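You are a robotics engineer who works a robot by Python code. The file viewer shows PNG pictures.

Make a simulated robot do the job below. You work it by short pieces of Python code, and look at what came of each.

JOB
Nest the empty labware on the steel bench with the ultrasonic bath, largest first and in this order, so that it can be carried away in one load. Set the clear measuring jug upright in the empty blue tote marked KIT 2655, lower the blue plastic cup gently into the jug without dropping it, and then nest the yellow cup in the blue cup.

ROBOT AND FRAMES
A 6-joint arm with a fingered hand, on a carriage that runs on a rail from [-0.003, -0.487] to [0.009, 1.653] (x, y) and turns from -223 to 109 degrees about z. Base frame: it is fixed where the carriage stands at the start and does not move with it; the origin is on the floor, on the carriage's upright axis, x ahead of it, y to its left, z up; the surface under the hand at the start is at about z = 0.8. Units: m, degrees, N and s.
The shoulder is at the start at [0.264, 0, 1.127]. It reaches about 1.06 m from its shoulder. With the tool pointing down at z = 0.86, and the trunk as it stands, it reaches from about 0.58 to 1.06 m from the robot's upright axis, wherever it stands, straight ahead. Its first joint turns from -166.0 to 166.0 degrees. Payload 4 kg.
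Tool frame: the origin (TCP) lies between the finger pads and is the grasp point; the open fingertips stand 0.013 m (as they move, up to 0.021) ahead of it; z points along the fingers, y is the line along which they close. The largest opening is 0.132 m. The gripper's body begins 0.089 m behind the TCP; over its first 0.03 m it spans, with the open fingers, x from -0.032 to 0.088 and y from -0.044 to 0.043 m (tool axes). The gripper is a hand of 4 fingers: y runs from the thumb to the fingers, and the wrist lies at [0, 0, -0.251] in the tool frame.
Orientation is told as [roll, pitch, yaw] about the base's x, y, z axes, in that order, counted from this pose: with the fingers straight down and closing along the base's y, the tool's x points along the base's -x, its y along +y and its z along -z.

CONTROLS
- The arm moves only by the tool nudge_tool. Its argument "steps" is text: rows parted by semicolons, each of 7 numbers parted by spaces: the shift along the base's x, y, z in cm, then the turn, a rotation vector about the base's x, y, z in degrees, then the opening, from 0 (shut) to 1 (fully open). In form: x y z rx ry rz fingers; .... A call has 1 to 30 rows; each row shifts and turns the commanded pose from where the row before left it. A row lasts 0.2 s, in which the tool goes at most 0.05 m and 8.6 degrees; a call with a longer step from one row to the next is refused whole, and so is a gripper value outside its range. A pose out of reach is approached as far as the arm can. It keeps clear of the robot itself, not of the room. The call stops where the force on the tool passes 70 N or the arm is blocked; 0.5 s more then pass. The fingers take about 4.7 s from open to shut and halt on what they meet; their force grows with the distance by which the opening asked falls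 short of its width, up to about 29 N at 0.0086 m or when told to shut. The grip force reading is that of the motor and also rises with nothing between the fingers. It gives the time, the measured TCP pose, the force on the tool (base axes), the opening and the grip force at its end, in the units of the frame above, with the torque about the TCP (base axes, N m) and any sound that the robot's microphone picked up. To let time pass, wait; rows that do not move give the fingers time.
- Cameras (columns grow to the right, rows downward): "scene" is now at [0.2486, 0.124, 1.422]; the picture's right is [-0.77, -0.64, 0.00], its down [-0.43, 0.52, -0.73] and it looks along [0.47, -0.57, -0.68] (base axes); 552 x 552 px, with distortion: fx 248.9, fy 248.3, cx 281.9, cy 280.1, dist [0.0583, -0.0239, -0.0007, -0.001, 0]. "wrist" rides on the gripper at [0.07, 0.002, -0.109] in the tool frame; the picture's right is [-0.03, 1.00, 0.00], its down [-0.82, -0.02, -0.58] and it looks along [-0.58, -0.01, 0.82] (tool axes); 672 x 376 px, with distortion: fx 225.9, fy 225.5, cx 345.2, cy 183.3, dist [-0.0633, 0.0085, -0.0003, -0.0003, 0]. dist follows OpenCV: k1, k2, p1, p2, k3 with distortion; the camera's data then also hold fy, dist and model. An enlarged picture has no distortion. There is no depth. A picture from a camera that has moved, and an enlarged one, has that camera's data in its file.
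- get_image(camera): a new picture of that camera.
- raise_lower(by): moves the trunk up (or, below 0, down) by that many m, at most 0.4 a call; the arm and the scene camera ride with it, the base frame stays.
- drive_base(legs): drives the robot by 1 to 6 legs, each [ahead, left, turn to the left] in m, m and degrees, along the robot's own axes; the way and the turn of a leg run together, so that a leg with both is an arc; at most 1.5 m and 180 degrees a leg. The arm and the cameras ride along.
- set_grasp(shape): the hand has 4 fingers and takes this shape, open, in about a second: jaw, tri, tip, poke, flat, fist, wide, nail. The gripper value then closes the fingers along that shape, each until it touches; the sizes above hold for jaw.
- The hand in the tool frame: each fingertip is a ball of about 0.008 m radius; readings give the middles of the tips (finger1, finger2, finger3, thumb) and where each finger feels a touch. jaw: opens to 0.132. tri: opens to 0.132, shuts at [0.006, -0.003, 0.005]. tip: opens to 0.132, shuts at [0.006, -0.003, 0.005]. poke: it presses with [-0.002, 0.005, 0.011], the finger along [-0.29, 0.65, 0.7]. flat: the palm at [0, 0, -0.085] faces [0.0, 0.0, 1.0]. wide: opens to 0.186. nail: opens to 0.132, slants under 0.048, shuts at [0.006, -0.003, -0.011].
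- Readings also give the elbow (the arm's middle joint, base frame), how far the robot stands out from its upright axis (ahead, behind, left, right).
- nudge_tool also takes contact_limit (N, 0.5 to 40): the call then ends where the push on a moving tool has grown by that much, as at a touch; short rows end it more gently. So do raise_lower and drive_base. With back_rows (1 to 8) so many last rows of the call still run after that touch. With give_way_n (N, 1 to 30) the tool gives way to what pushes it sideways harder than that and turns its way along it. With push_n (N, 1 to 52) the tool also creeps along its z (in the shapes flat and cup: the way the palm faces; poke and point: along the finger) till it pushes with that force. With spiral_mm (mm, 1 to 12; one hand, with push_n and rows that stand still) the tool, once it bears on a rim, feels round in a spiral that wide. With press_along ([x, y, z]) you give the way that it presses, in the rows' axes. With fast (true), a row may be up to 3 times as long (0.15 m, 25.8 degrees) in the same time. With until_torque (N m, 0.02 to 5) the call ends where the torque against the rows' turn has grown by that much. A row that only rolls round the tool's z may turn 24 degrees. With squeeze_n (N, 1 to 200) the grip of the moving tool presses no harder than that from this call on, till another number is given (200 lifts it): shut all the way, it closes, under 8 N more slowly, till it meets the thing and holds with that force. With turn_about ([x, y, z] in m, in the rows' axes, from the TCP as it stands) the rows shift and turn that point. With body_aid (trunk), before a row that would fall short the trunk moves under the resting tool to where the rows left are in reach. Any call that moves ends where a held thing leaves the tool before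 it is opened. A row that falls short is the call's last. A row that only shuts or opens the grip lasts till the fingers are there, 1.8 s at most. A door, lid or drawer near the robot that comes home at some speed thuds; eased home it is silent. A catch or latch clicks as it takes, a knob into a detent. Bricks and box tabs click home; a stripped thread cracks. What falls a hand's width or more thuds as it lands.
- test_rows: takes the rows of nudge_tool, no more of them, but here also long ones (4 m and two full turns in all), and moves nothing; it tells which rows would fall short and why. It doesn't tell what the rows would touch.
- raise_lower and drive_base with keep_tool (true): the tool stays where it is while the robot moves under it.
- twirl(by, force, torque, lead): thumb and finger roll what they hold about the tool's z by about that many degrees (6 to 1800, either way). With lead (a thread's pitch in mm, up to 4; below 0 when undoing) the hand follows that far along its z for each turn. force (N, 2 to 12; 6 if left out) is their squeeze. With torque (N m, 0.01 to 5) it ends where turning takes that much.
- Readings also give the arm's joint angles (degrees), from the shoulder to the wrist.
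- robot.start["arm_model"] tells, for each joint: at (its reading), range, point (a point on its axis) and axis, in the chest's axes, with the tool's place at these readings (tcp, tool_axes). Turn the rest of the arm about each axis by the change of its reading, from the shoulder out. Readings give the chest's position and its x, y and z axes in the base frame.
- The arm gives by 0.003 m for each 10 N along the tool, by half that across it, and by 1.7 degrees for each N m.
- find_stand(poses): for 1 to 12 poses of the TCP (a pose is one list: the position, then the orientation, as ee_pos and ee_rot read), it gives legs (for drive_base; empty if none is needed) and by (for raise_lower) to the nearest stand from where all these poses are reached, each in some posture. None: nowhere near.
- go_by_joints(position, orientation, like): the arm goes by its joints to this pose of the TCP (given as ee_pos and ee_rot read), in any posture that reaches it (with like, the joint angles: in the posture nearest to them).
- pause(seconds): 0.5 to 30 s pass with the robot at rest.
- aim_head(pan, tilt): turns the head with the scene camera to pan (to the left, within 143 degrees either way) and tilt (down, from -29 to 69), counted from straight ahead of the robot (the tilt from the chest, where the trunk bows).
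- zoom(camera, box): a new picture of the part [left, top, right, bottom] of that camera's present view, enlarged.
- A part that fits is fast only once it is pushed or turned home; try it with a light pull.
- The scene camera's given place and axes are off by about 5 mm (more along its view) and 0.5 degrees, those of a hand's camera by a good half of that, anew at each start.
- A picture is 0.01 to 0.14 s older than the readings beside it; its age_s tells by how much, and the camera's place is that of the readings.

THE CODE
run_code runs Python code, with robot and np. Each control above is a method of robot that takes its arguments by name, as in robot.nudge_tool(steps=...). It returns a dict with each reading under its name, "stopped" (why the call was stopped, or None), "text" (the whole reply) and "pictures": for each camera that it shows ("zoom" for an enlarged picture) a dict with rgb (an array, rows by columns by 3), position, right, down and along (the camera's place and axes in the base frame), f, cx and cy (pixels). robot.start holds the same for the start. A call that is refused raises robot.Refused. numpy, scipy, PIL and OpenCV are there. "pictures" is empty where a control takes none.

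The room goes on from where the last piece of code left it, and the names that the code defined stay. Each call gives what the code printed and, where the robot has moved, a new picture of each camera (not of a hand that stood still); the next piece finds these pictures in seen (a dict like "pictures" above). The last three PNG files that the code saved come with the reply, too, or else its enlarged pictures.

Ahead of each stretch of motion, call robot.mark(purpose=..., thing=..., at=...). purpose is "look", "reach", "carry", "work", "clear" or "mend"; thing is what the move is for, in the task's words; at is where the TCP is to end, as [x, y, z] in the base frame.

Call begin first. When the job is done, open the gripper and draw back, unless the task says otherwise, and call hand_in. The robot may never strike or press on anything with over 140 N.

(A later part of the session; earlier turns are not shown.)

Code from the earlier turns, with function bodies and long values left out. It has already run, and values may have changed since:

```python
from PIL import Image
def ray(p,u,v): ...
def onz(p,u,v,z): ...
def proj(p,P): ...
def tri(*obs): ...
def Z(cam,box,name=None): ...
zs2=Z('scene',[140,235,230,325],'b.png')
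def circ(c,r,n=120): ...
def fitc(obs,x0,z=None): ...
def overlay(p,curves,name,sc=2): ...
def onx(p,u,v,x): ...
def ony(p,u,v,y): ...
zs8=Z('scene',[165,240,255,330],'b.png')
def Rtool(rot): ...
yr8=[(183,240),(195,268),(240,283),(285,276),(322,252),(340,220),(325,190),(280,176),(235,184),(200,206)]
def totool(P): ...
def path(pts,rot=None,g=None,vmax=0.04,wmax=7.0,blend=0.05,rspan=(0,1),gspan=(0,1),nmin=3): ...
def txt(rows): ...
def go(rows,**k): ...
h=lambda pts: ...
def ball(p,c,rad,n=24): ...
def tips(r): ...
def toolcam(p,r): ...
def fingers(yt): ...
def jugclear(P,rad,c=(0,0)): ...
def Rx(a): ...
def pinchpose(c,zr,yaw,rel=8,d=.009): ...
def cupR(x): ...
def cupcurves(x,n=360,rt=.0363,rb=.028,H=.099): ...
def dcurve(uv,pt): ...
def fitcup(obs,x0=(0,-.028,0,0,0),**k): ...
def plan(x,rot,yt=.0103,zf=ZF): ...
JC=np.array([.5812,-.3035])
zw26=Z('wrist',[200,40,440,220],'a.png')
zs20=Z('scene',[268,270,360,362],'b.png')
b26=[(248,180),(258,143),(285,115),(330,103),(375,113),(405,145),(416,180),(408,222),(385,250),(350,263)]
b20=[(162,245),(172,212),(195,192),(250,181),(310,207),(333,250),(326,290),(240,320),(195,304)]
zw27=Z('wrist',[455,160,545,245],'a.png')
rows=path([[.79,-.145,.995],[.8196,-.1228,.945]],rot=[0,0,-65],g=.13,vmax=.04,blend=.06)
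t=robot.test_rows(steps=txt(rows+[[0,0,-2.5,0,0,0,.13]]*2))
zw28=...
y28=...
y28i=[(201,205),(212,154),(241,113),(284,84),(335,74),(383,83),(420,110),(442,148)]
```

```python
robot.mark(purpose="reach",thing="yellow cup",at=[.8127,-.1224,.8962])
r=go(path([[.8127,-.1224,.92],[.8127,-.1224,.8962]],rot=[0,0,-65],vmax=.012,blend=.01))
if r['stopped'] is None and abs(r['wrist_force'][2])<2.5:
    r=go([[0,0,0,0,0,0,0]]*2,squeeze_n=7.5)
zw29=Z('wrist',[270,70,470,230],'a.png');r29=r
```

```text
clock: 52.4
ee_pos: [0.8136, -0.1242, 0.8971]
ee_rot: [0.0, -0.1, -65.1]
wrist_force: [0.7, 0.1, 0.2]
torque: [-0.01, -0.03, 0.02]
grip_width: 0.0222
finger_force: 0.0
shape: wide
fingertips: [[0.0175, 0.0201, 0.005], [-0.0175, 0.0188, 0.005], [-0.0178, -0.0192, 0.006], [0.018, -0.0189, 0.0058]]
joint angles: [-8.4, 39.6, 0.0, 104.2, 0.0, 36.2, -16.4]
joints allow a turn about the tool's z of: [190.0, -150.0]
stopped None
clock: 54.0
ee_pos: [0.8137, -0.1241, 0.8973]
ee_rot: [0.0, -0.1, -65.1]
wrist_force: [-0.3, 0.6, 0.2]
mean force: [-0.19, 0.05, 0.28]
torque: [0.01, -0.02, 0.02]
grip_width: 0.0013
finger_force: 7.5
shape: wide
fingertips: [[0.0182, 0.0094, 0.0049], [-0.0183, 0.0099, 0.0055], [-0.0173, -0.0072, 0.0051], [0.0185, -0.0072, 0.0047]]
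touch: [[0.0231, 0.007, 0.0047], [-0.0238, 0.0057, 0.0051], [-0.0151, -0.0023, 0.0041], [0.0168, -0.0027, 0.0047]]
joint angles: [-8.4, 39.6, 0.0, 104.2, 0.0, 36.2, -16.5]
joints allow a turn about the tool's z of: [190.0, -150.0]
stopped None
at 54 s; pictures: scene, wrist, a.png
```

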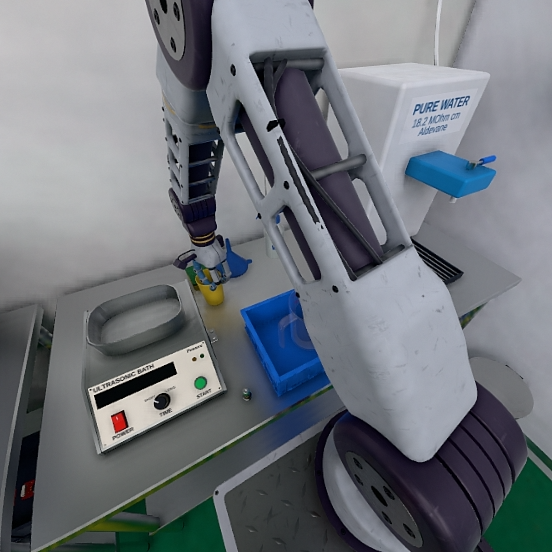

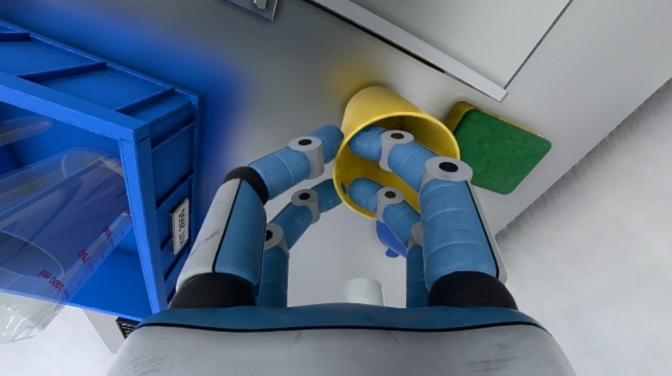

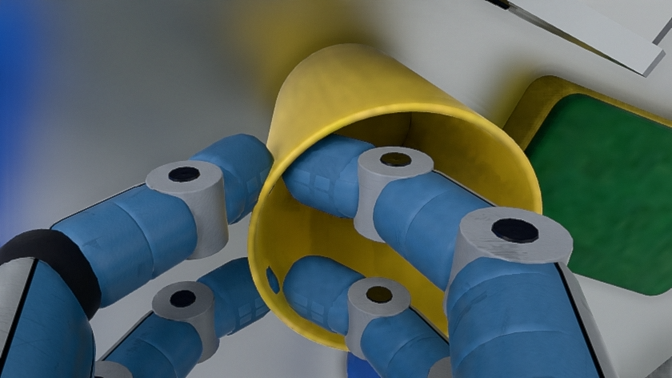

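```python
rows=path([[.8137,-.1245,.96],[.72,-.20,1.072],[.5635,-.3124,1.068]],rot=[0,0,-65],vmax=.03,blend=.06)
t=robot.test_rows(steps=txt(rows+[[0,0,-3.75,0,0,0,0]]*4));print(len(rows),t['text'])
if t['text'].startswith('every row'):
    robot.mark(purpose="carry",thing="yellow cup",at=[.57,-.309,.927])
    r=go(rows)
    zw30=Z('wrist',[270,70,470,230],'a.png');r30=r
    zs23=Z('scene',[255,215,395,355],'b.png')
    zw31=Z('wrist',[280,25,440,140],'c.png')
```

```text
16 every row is in reach
fingertips at the last pose, as now bent (base frame): [[0.565, -0.291, 0.913], [0.58, -0.324, 0.913], [0.565, -0.331, 0.913], [0.549, -0.298, 0.913]]
clock: 57.6
ee_pos: [0.5631, -0.31, 1.0689]
ee_rot: [0.3, 0.0, -65.2]
wrist_force: [0.3, 0.6, -1.3]
torque: [-0.02, 0.04, -0.02]
grip_width: 0.0012
finger_force: 7.4
shape: wide
fingertips: [[0.0182, 0.0094, 0.0049], [-0.0183, 0.0099, 0.0055], [-0.0173, -0.0072, 0.0051], [0.0185, -0.0072, 0.0047]]
touch: [[0.0225, 0.0071, 0.0052], [-0.0228, 0.0055, 0.0053], [-0.0164, -0.0025, 0.0048], [0.0158, -0.0023, 0.0046]]
joint angles: [19.8, -2.6, 0.0, 136.8, 0.4, 45.7, -44.9]
joints allow a turn about the tool's z of: [210.0, -120.0]
stopped None
at 58 s; pictures: scene, wrist, a.png, b.png, c.png
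```

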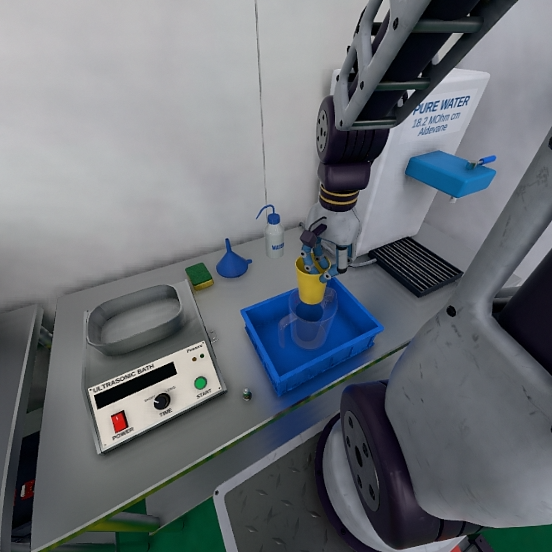

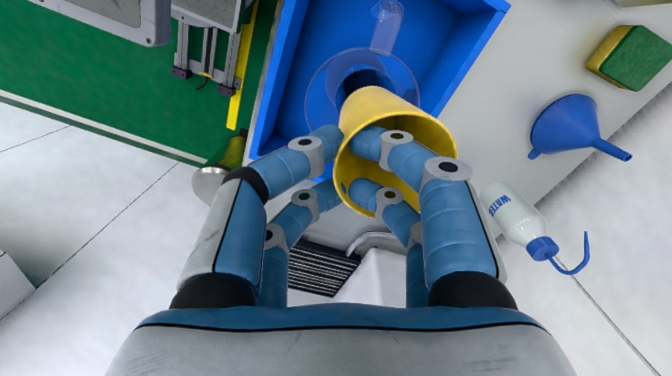

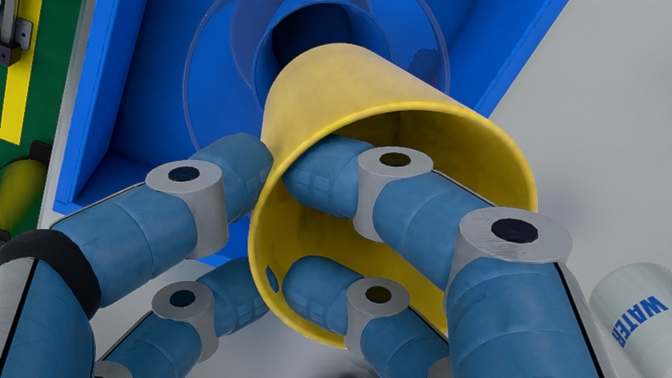

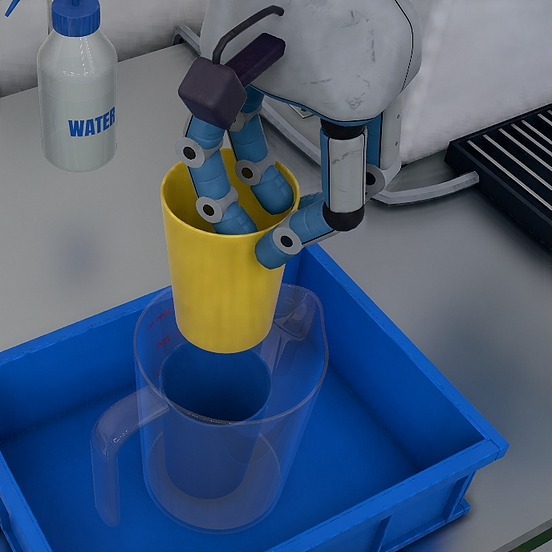

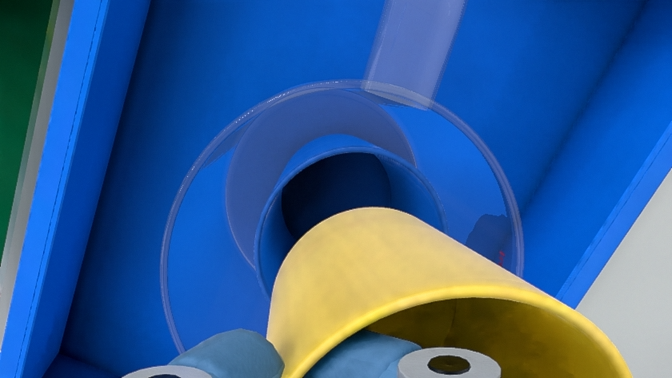

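```python
x30=fitcup([(toolcam(zw30,r30),[(248,245),(258,195),(290,147),(340,115),(400,100),(460,107),(505,134),(530,170),(538,203),(262,300),(295,332),(340,349)],[(290,62),(310,49),(338,43),(362,47)])],x0=(0,.028,0,0,0),rb=.029)
b31=[(255,255),(262,212),(285,175),(320,153),(355,147),(395,155),(425,180),(443,215),(260,285)]
j31=[(160,270),(170,210),(205,150),(260,102),(340,80),(410,90),(470,126),(510,185),(524,255),(172,340)]
print('blue',[fitc([(zw31,b31)],[.58,-.3,.9,.036],z=z) for z in(.903,.907)])
print('jug',fitc([(zw31,j31)],[.58,-.3,.9,.059],z=.947))
Rt=Rtool(r30['ee_rot']);t=np.array(r30['ee_pos'])
print('yellow rim',t+Rt@x30[:3],'bottom',t+Rt@(x30[:3]+cupR(x30)@[0,0,.099]))
u=Rt[:,1]
for ro in(0,-2):
  for z in(.945,.935,.93,.925):
    out=[]
    for sh in(0,.003,.006,.009):
        R_=Rtool([ro,0,-65]);T=np.array([.5635,-.3124,z])+sh*u-np.r_[JC,0];F=fingers(.008)
        A,B=cupcurves(x30,90)
        out.append([jugclear(F[:,:3]@R_.T+T,F[:,3]).min(),jugclear(A@R_.T+T,0).min()])
    print(ro,z,np.array(out).ravel())
```

```text
rim centre [0.0006 0.0281 0.0022] tilt [ 2.8889 -0.9124] rim at pinch [0.0006 0.058  0.0037] res 2.1
blue [(array([ 0.5853, -0.3015,  0.903 ,  0.0362]), np.float64(0.0003115028064537839)), (array([ 0.5845, -0.3007,  0.907 ,  0.0357]), np.float64(0.00030694406834638754))]
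jug (array([ 0.5796, -0.3045,  0.947 ,  0.0591]), np.float64(0.00026069966096816527))
yellow rim [ 0.5883 -0.2977  1.0669] bottom [ 0.5849 -0.301   0.968 ]
0 0.945 [0.0009 0.0119 0.0032 0.0089 0.0057 0.0059 0.0081 0.0029]
0 0.935 [-0.0029  0.0112 -0.0003  0.0082  0.0023  0.0052  0.0049  0.0022]
0 0.93 [-0.0047  0.0109 -0.002   0.0079  0.0006  0.0049  0.0031  0.0019]
0 0.925 [-0.0064  0.0106 -0.0036  0.0076 -0.0011  0.0046  0.0014  0.0016]
-2 0.945 [0.0016 0.0119 0.0039 0.0089 0.0063 0.0059 0.0087 0.0029]
-2 0.935 [-0.002   0.0113  0.0005  0.0083  0.003   0.0053  0.0056  0.0023]
-2 0.93 [-0.0037  0.011  -0.0011  0.008   0.0015  0.005   0.0041  0.002 ]
-2 0.925 [-0.0054  0.0106 -0.0027  0.0076  0.      0.0046  0.0026  0.0016]
at 58 s; pictures: none, as the robot has not moved
```

```python
robot.mark(purpose="carry",thing="yellow cup",at=[.568,-.309,.933])
r=go(path([[.5635,-.3105,.972]],rot=[0,0,-65],vmax=.016))
if r['stopped'] is None and r['wrist_force'][2]<2:
    r=go(path([[.568,-.309,.94],[.568,-.309,.922]],rot=[0,0,-65],vmax=.003,blend=.005),contact_limit=2)
zw32=Z('wrist',[220,50,500,260],'a.png');r32=r
zs24=Z('scene',[268,262,360,354],'b.png')
```

```text
clock: 59.7
ee_pos: [0.5634, -0.3128, 0.9708]
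ee_rot: [0.1, 0.1, -65.1]
wrist_force: [0.1, 0.5, -0.2]
torque: [0.0, 0.04, 0.0]
grip_width: 0.0011
finger_force: 7.7
shape: wide
fingertips: [[0.0182, 0.0094, 0.0049], [-0.0182, 0.0094, 0.0045], [-0.0173, -0.0072, 0.0051], [0.0185, -0.0072, 0.0047]]
touch: [[0.023, 0.0061, 0.0055], [-0.0232, 0.006, 0.0052], [-0.0159, -0.0024, 0.005], [0.0162, -0.0015, 0.0056]]
joint angles: [20.1, 9.8, 0.0, 142.9, 0.4, 27.3, -45.3]
joints allow a turn about the tool's z of: [210.0, -120.0]
stopped None
clock: 62.5
ee_pos: [0.5672, -0.3073, 0.9485]
ee_rot: [0.1, 0.2, -64.5]
wrist_force: [0.7, -0.1, 0.0]
torque: [-0.01, 0.0, 0.01]
grip_width: 0.0018
finger_force: 7.5
shape: wide
fingertips: [[0.0178, 0.0101, 0.0041], [-0.0178, 0.0095, 0.0036], [-0.0181, -0.0078, 0.0051], [0.0185, -0.0072, 0.0047]]
touch: [[0.0226, 0.0058, 0.006], [-0.0229, 0.0059, 0.005], [-0.016, -0.0015, 0.005], [0.016, -0.0025, 0.006]]
joint angles: [19.1, 13.5, 0.0, 143.5, 0.4, 23.0, -44.9]
joints allow a turn about the tool's z of: [210.0, -130.0]
stopped in row 11: the force on the tool changed by as much as was asked; the commanded pose now lies on the row's line, as far along as the tool got
stopped stopped in row 11: the force on the tool changed by as much as was asked; the commanded pose now lies on the row's line, as far along as the tool got
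at 62 s; pictures: scene, wrist, a.png, b.png
```

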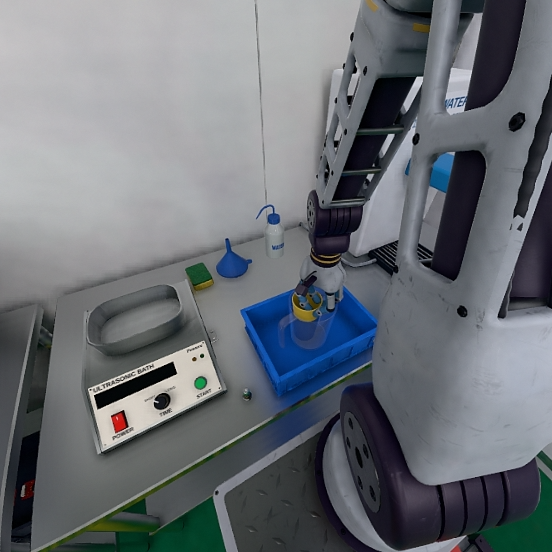

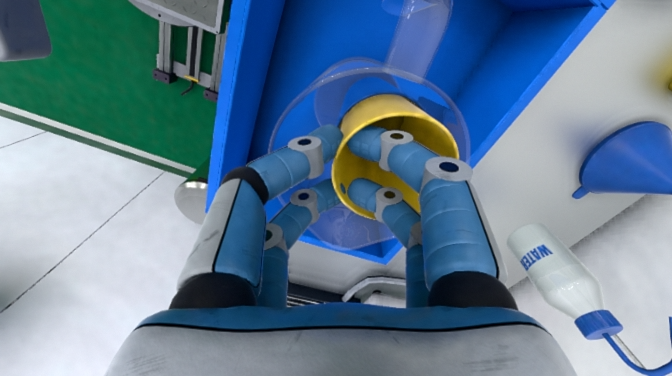

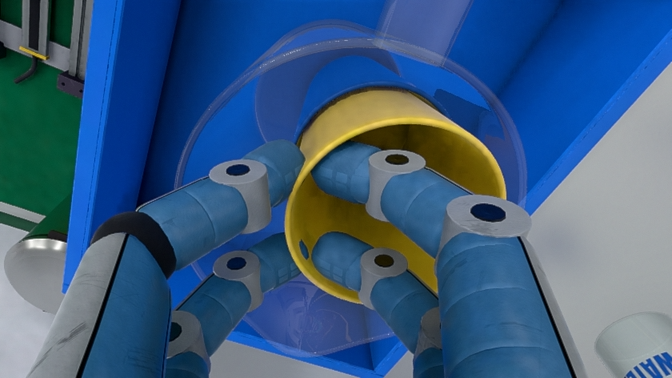

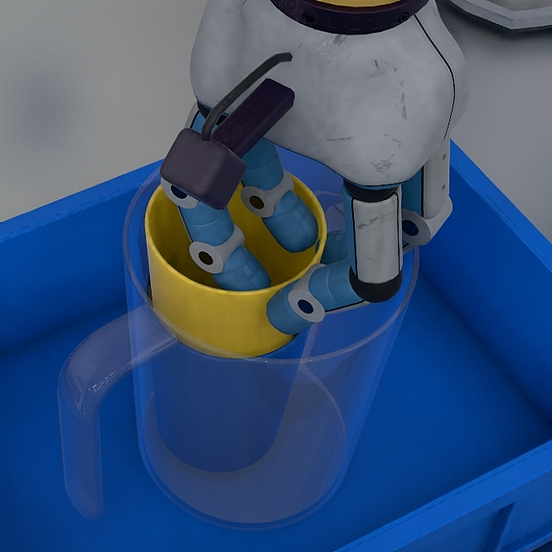

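```python
zw33=Z('wrist',[305,50,445,140],'a.png')
zs25=Z('scene',[280,283,345,352])
im=zs25['rgb'].astype(float);im=np.clip((im-im.min())*1.7,0,255).astype(np.uint8);Image.fromarray(im).resize((1104,1104),Image.LANCZOS).save('b.png')
zw34=Z('wrist',[270,70,470,230],'c.png')
```

```text
at 62 s; pictures: a.png, b.png, c.png
```

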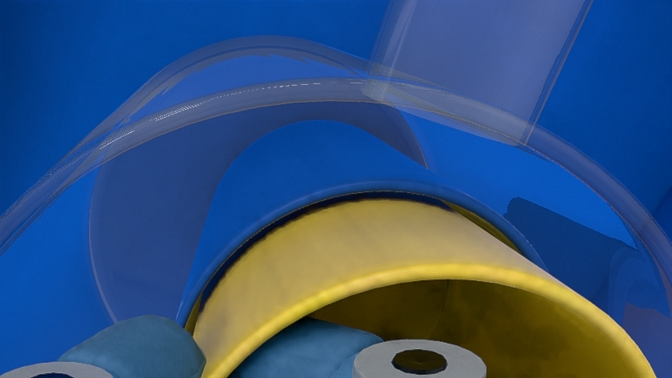

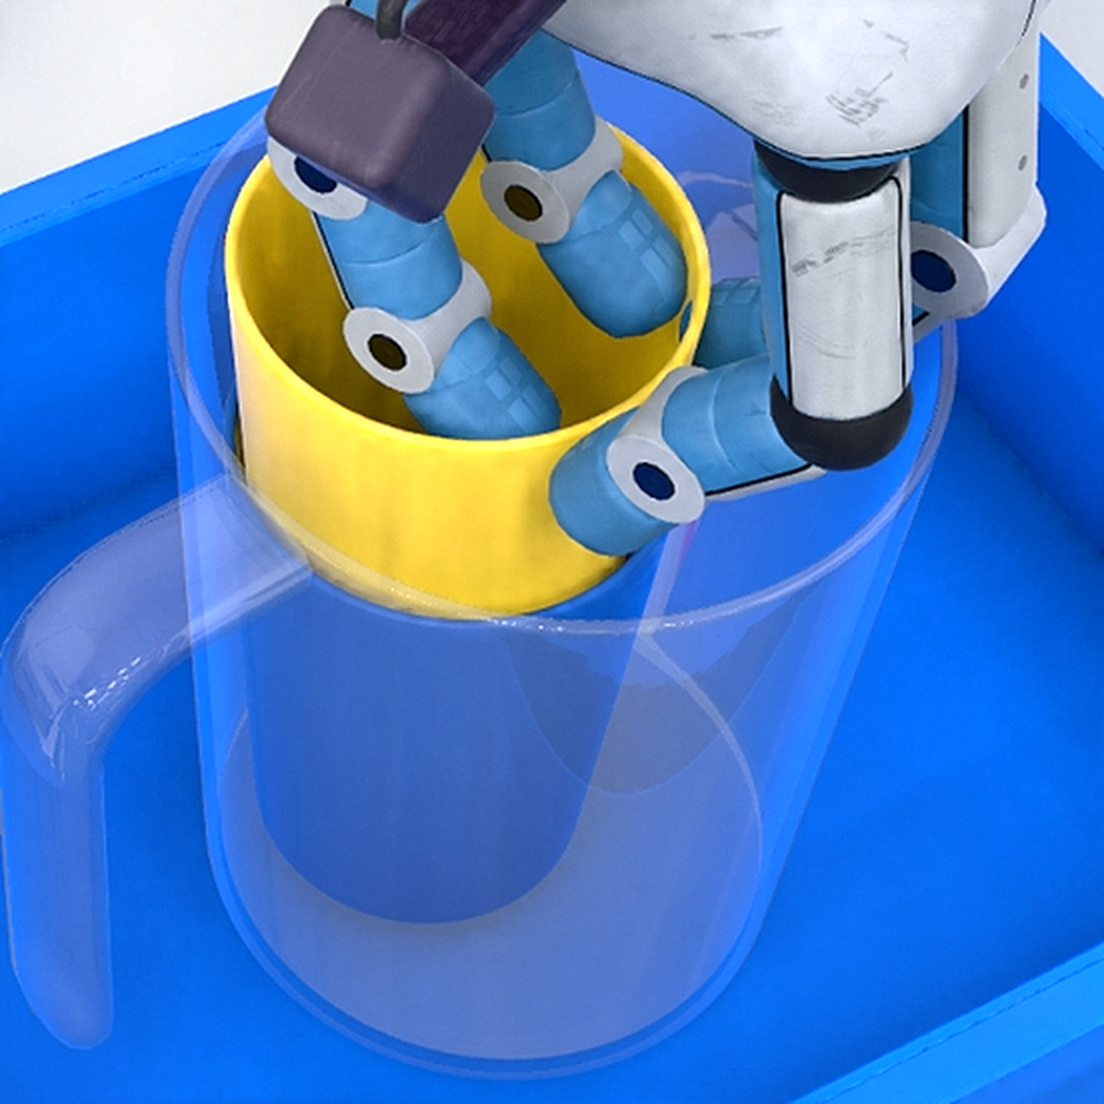

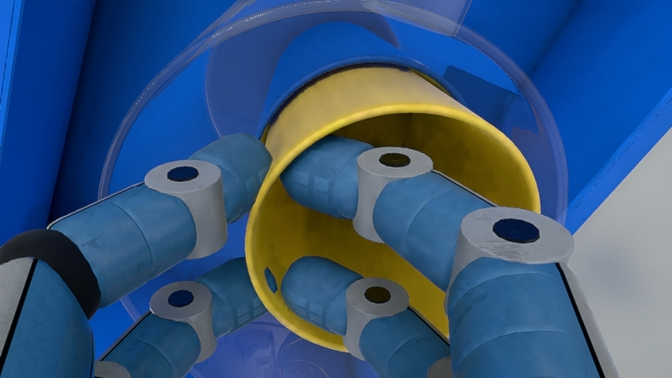

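```python
print('blue rim',fitc([(zw33,[(177,320),(200,270),(250,222),(310,193),(375,180),(440,187),(495,213),(540,258)])],[.59,-.3,.9,.036],z=.905))
print('blue base',fitc([(zw33,[(232,163),(270,132),(320,119),(355,125)])],[.59,-.3,.8,.028],z=.807))
robot.mark(purpose="carry",thing="yellow cup",at=[.567,-.308,.938])
r=go([[0,0,-.15,0,0,0,0]]*11,contact_limit=3)
zw35=Z('wrist',[270,70,470,230],'c.png')
zs26=Z('scene',[268,262,360,354],'b.png')
```

```text
blue rim (array([ 0.5931, -0.2964,  0.905 ,  0.0362]), np.float64(0.00034966395969801556))
blue base (array([ 0.5937, -0.2969,  0.807 ,  0.0293]), np.float64(4.277165012429168e-05))
clock: 63.6
ee_pos: [0.5669, -0.3078, 0.948]
ee_rot: [0.1, 0.2, -64.5]
wrist_force: [-0.9, 0.0, 0.2]
torque: [0.0, -0.05, -0.02]
grip_width: 0.0023
finger_force: 7.3
shape: wide
fingertips: [[0.0178, 0.0101, 0.0041], [-0.0178, 0.0095, 0.0036], [-0.0181, -0.0078, 0.0051], [0.0185, -0.0072, 0.0047]]
touch: [[0.0232, 0.006, 0.0056], [-0.0226, 0.0064, 0.0051], [-0.0163, -0.0021, 0.0042], [0.0161, -0.0028, 0.0036]]
joint angles: [19.2, 13.5, 0.0, 143.6, 0.5, 22.9, -45.0]
joints allow a turn about the tool's z of: [210.0, -130.0]
stopped in row 3: the force on the tool changed by as much as was asked; the commanded pose now lies on the row's line, as far along as the tool got
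stopped stopped in row 3: the force on the tool changed by as much as was asked; the commanded pose now lies on the row's line, as far along as the tool got
at 64 s; pictures: scene, wrist, c.png, b.png
```

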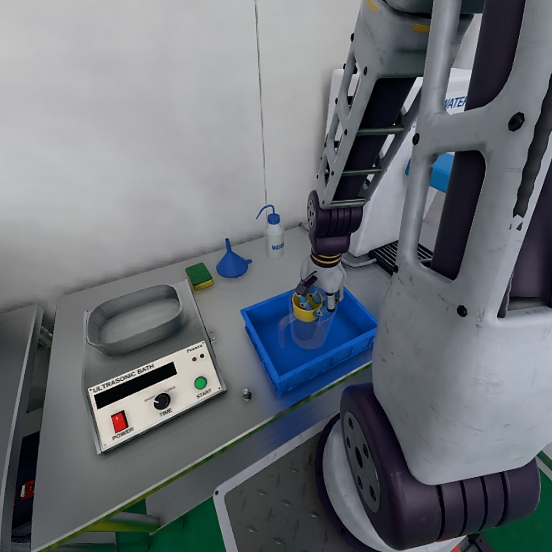

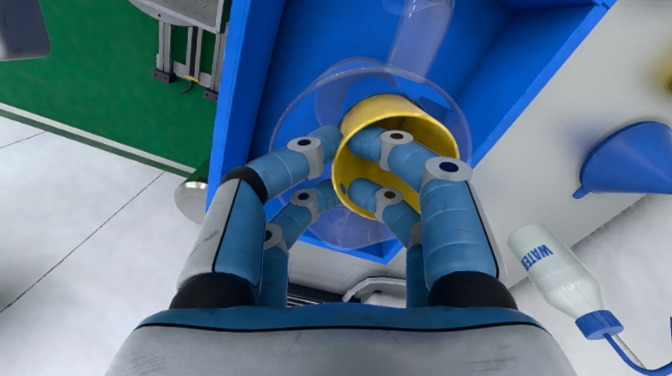

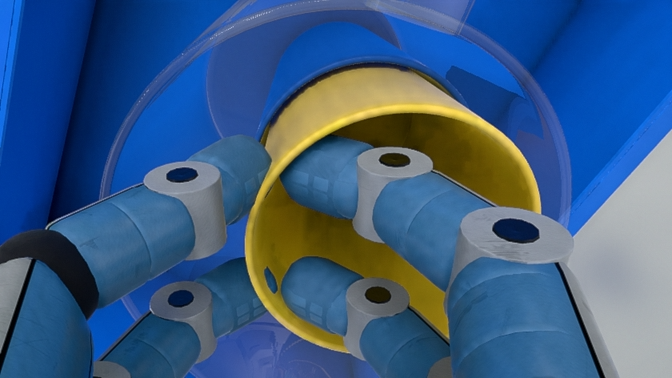

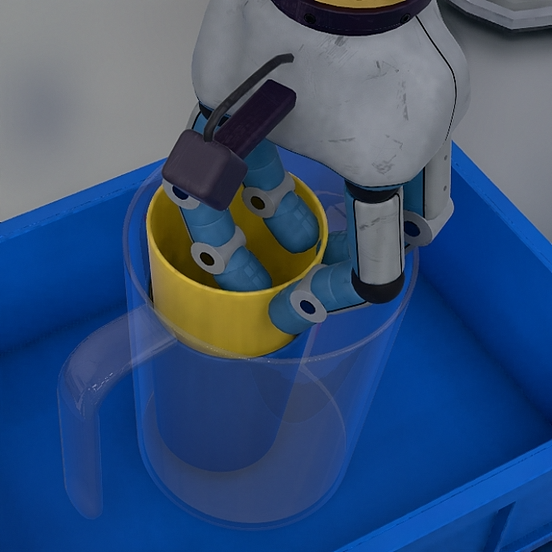

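```python
robot.mark(purpose="clear",thing="yellow cup",at=[.567,-.308,1.12])
g=.052
rows=[[0,0,0,0,0,0,g]]+[[0,0,d,0,0,0,g] for d in (.3,.6,1.0,1.4)]
r=go(rows+[[0,0,d,0,0,0,gg] for d,gg in zip((1.5,1.5,1.5,1.5,1.5,1.5,1.5,1.3,1.0,.7,.4),np.linspace(.1,.55,11))])
zw36=Z('wrist',[270,10,450,150],'a.png');r36=r
zs27=Z('scene',[235,255,390,410],'b.png')
```

```text
clock: 68.1
ee_pos: [0.567, -0.3089, 1.1196]
ee_rot: [0.1, 0.2, -64.5]
wrist_force: [1.2, 0.1, 0.2]
torque: [-0.01, 0.04, 0.0]
grip_width: 0.064
finger_force: 0.1
shape: wide
fingertips: [[0.0178, 0.0396, 0.0047], [-0.0177, 0.0403, 0.0063], [-0.0185, -0.0402, 0.0061], [0.0173, -0.0397, 0.0045]]
joint angles: [19.3, -6.8, 0.0, 131.6, 0.2, 55.1, -44.7]
joints allow a turn about the tool's z of: [210.0, -120.0]
stopped None
at 68 s; pictures: scene, wrist, a.png, b.png
```

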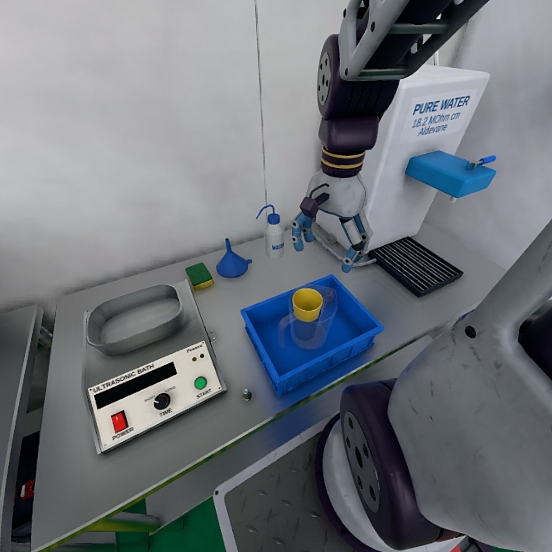

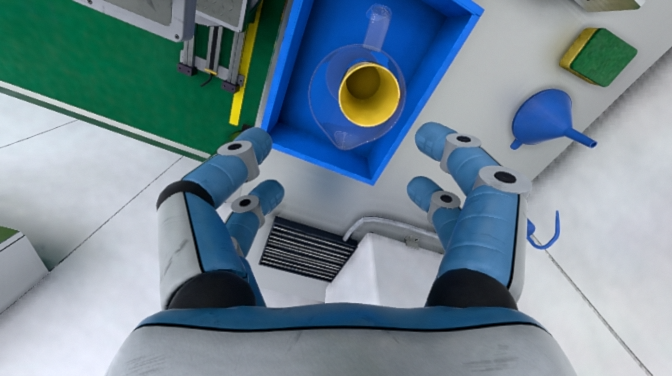

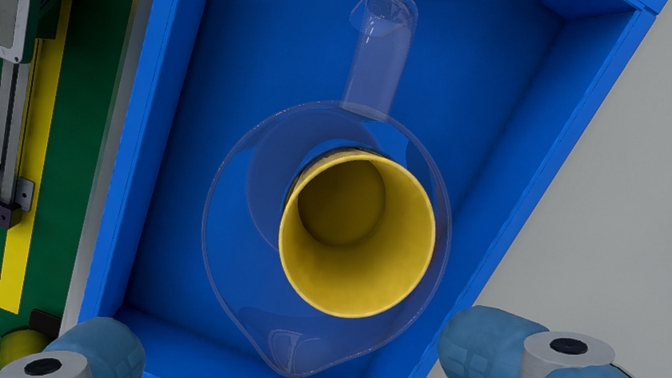

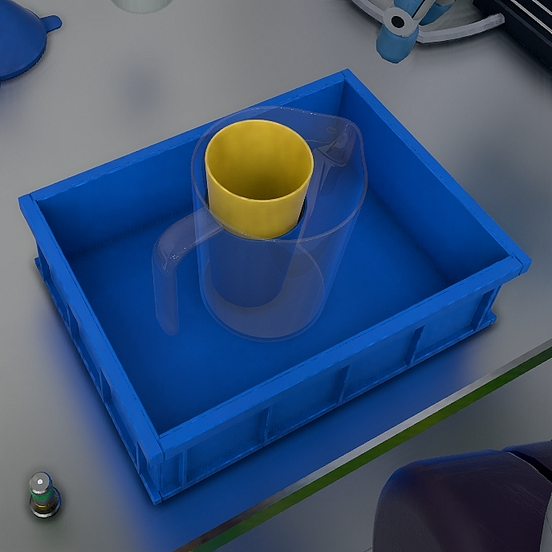

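Request:
hand_in()

```text
Handed in.
```

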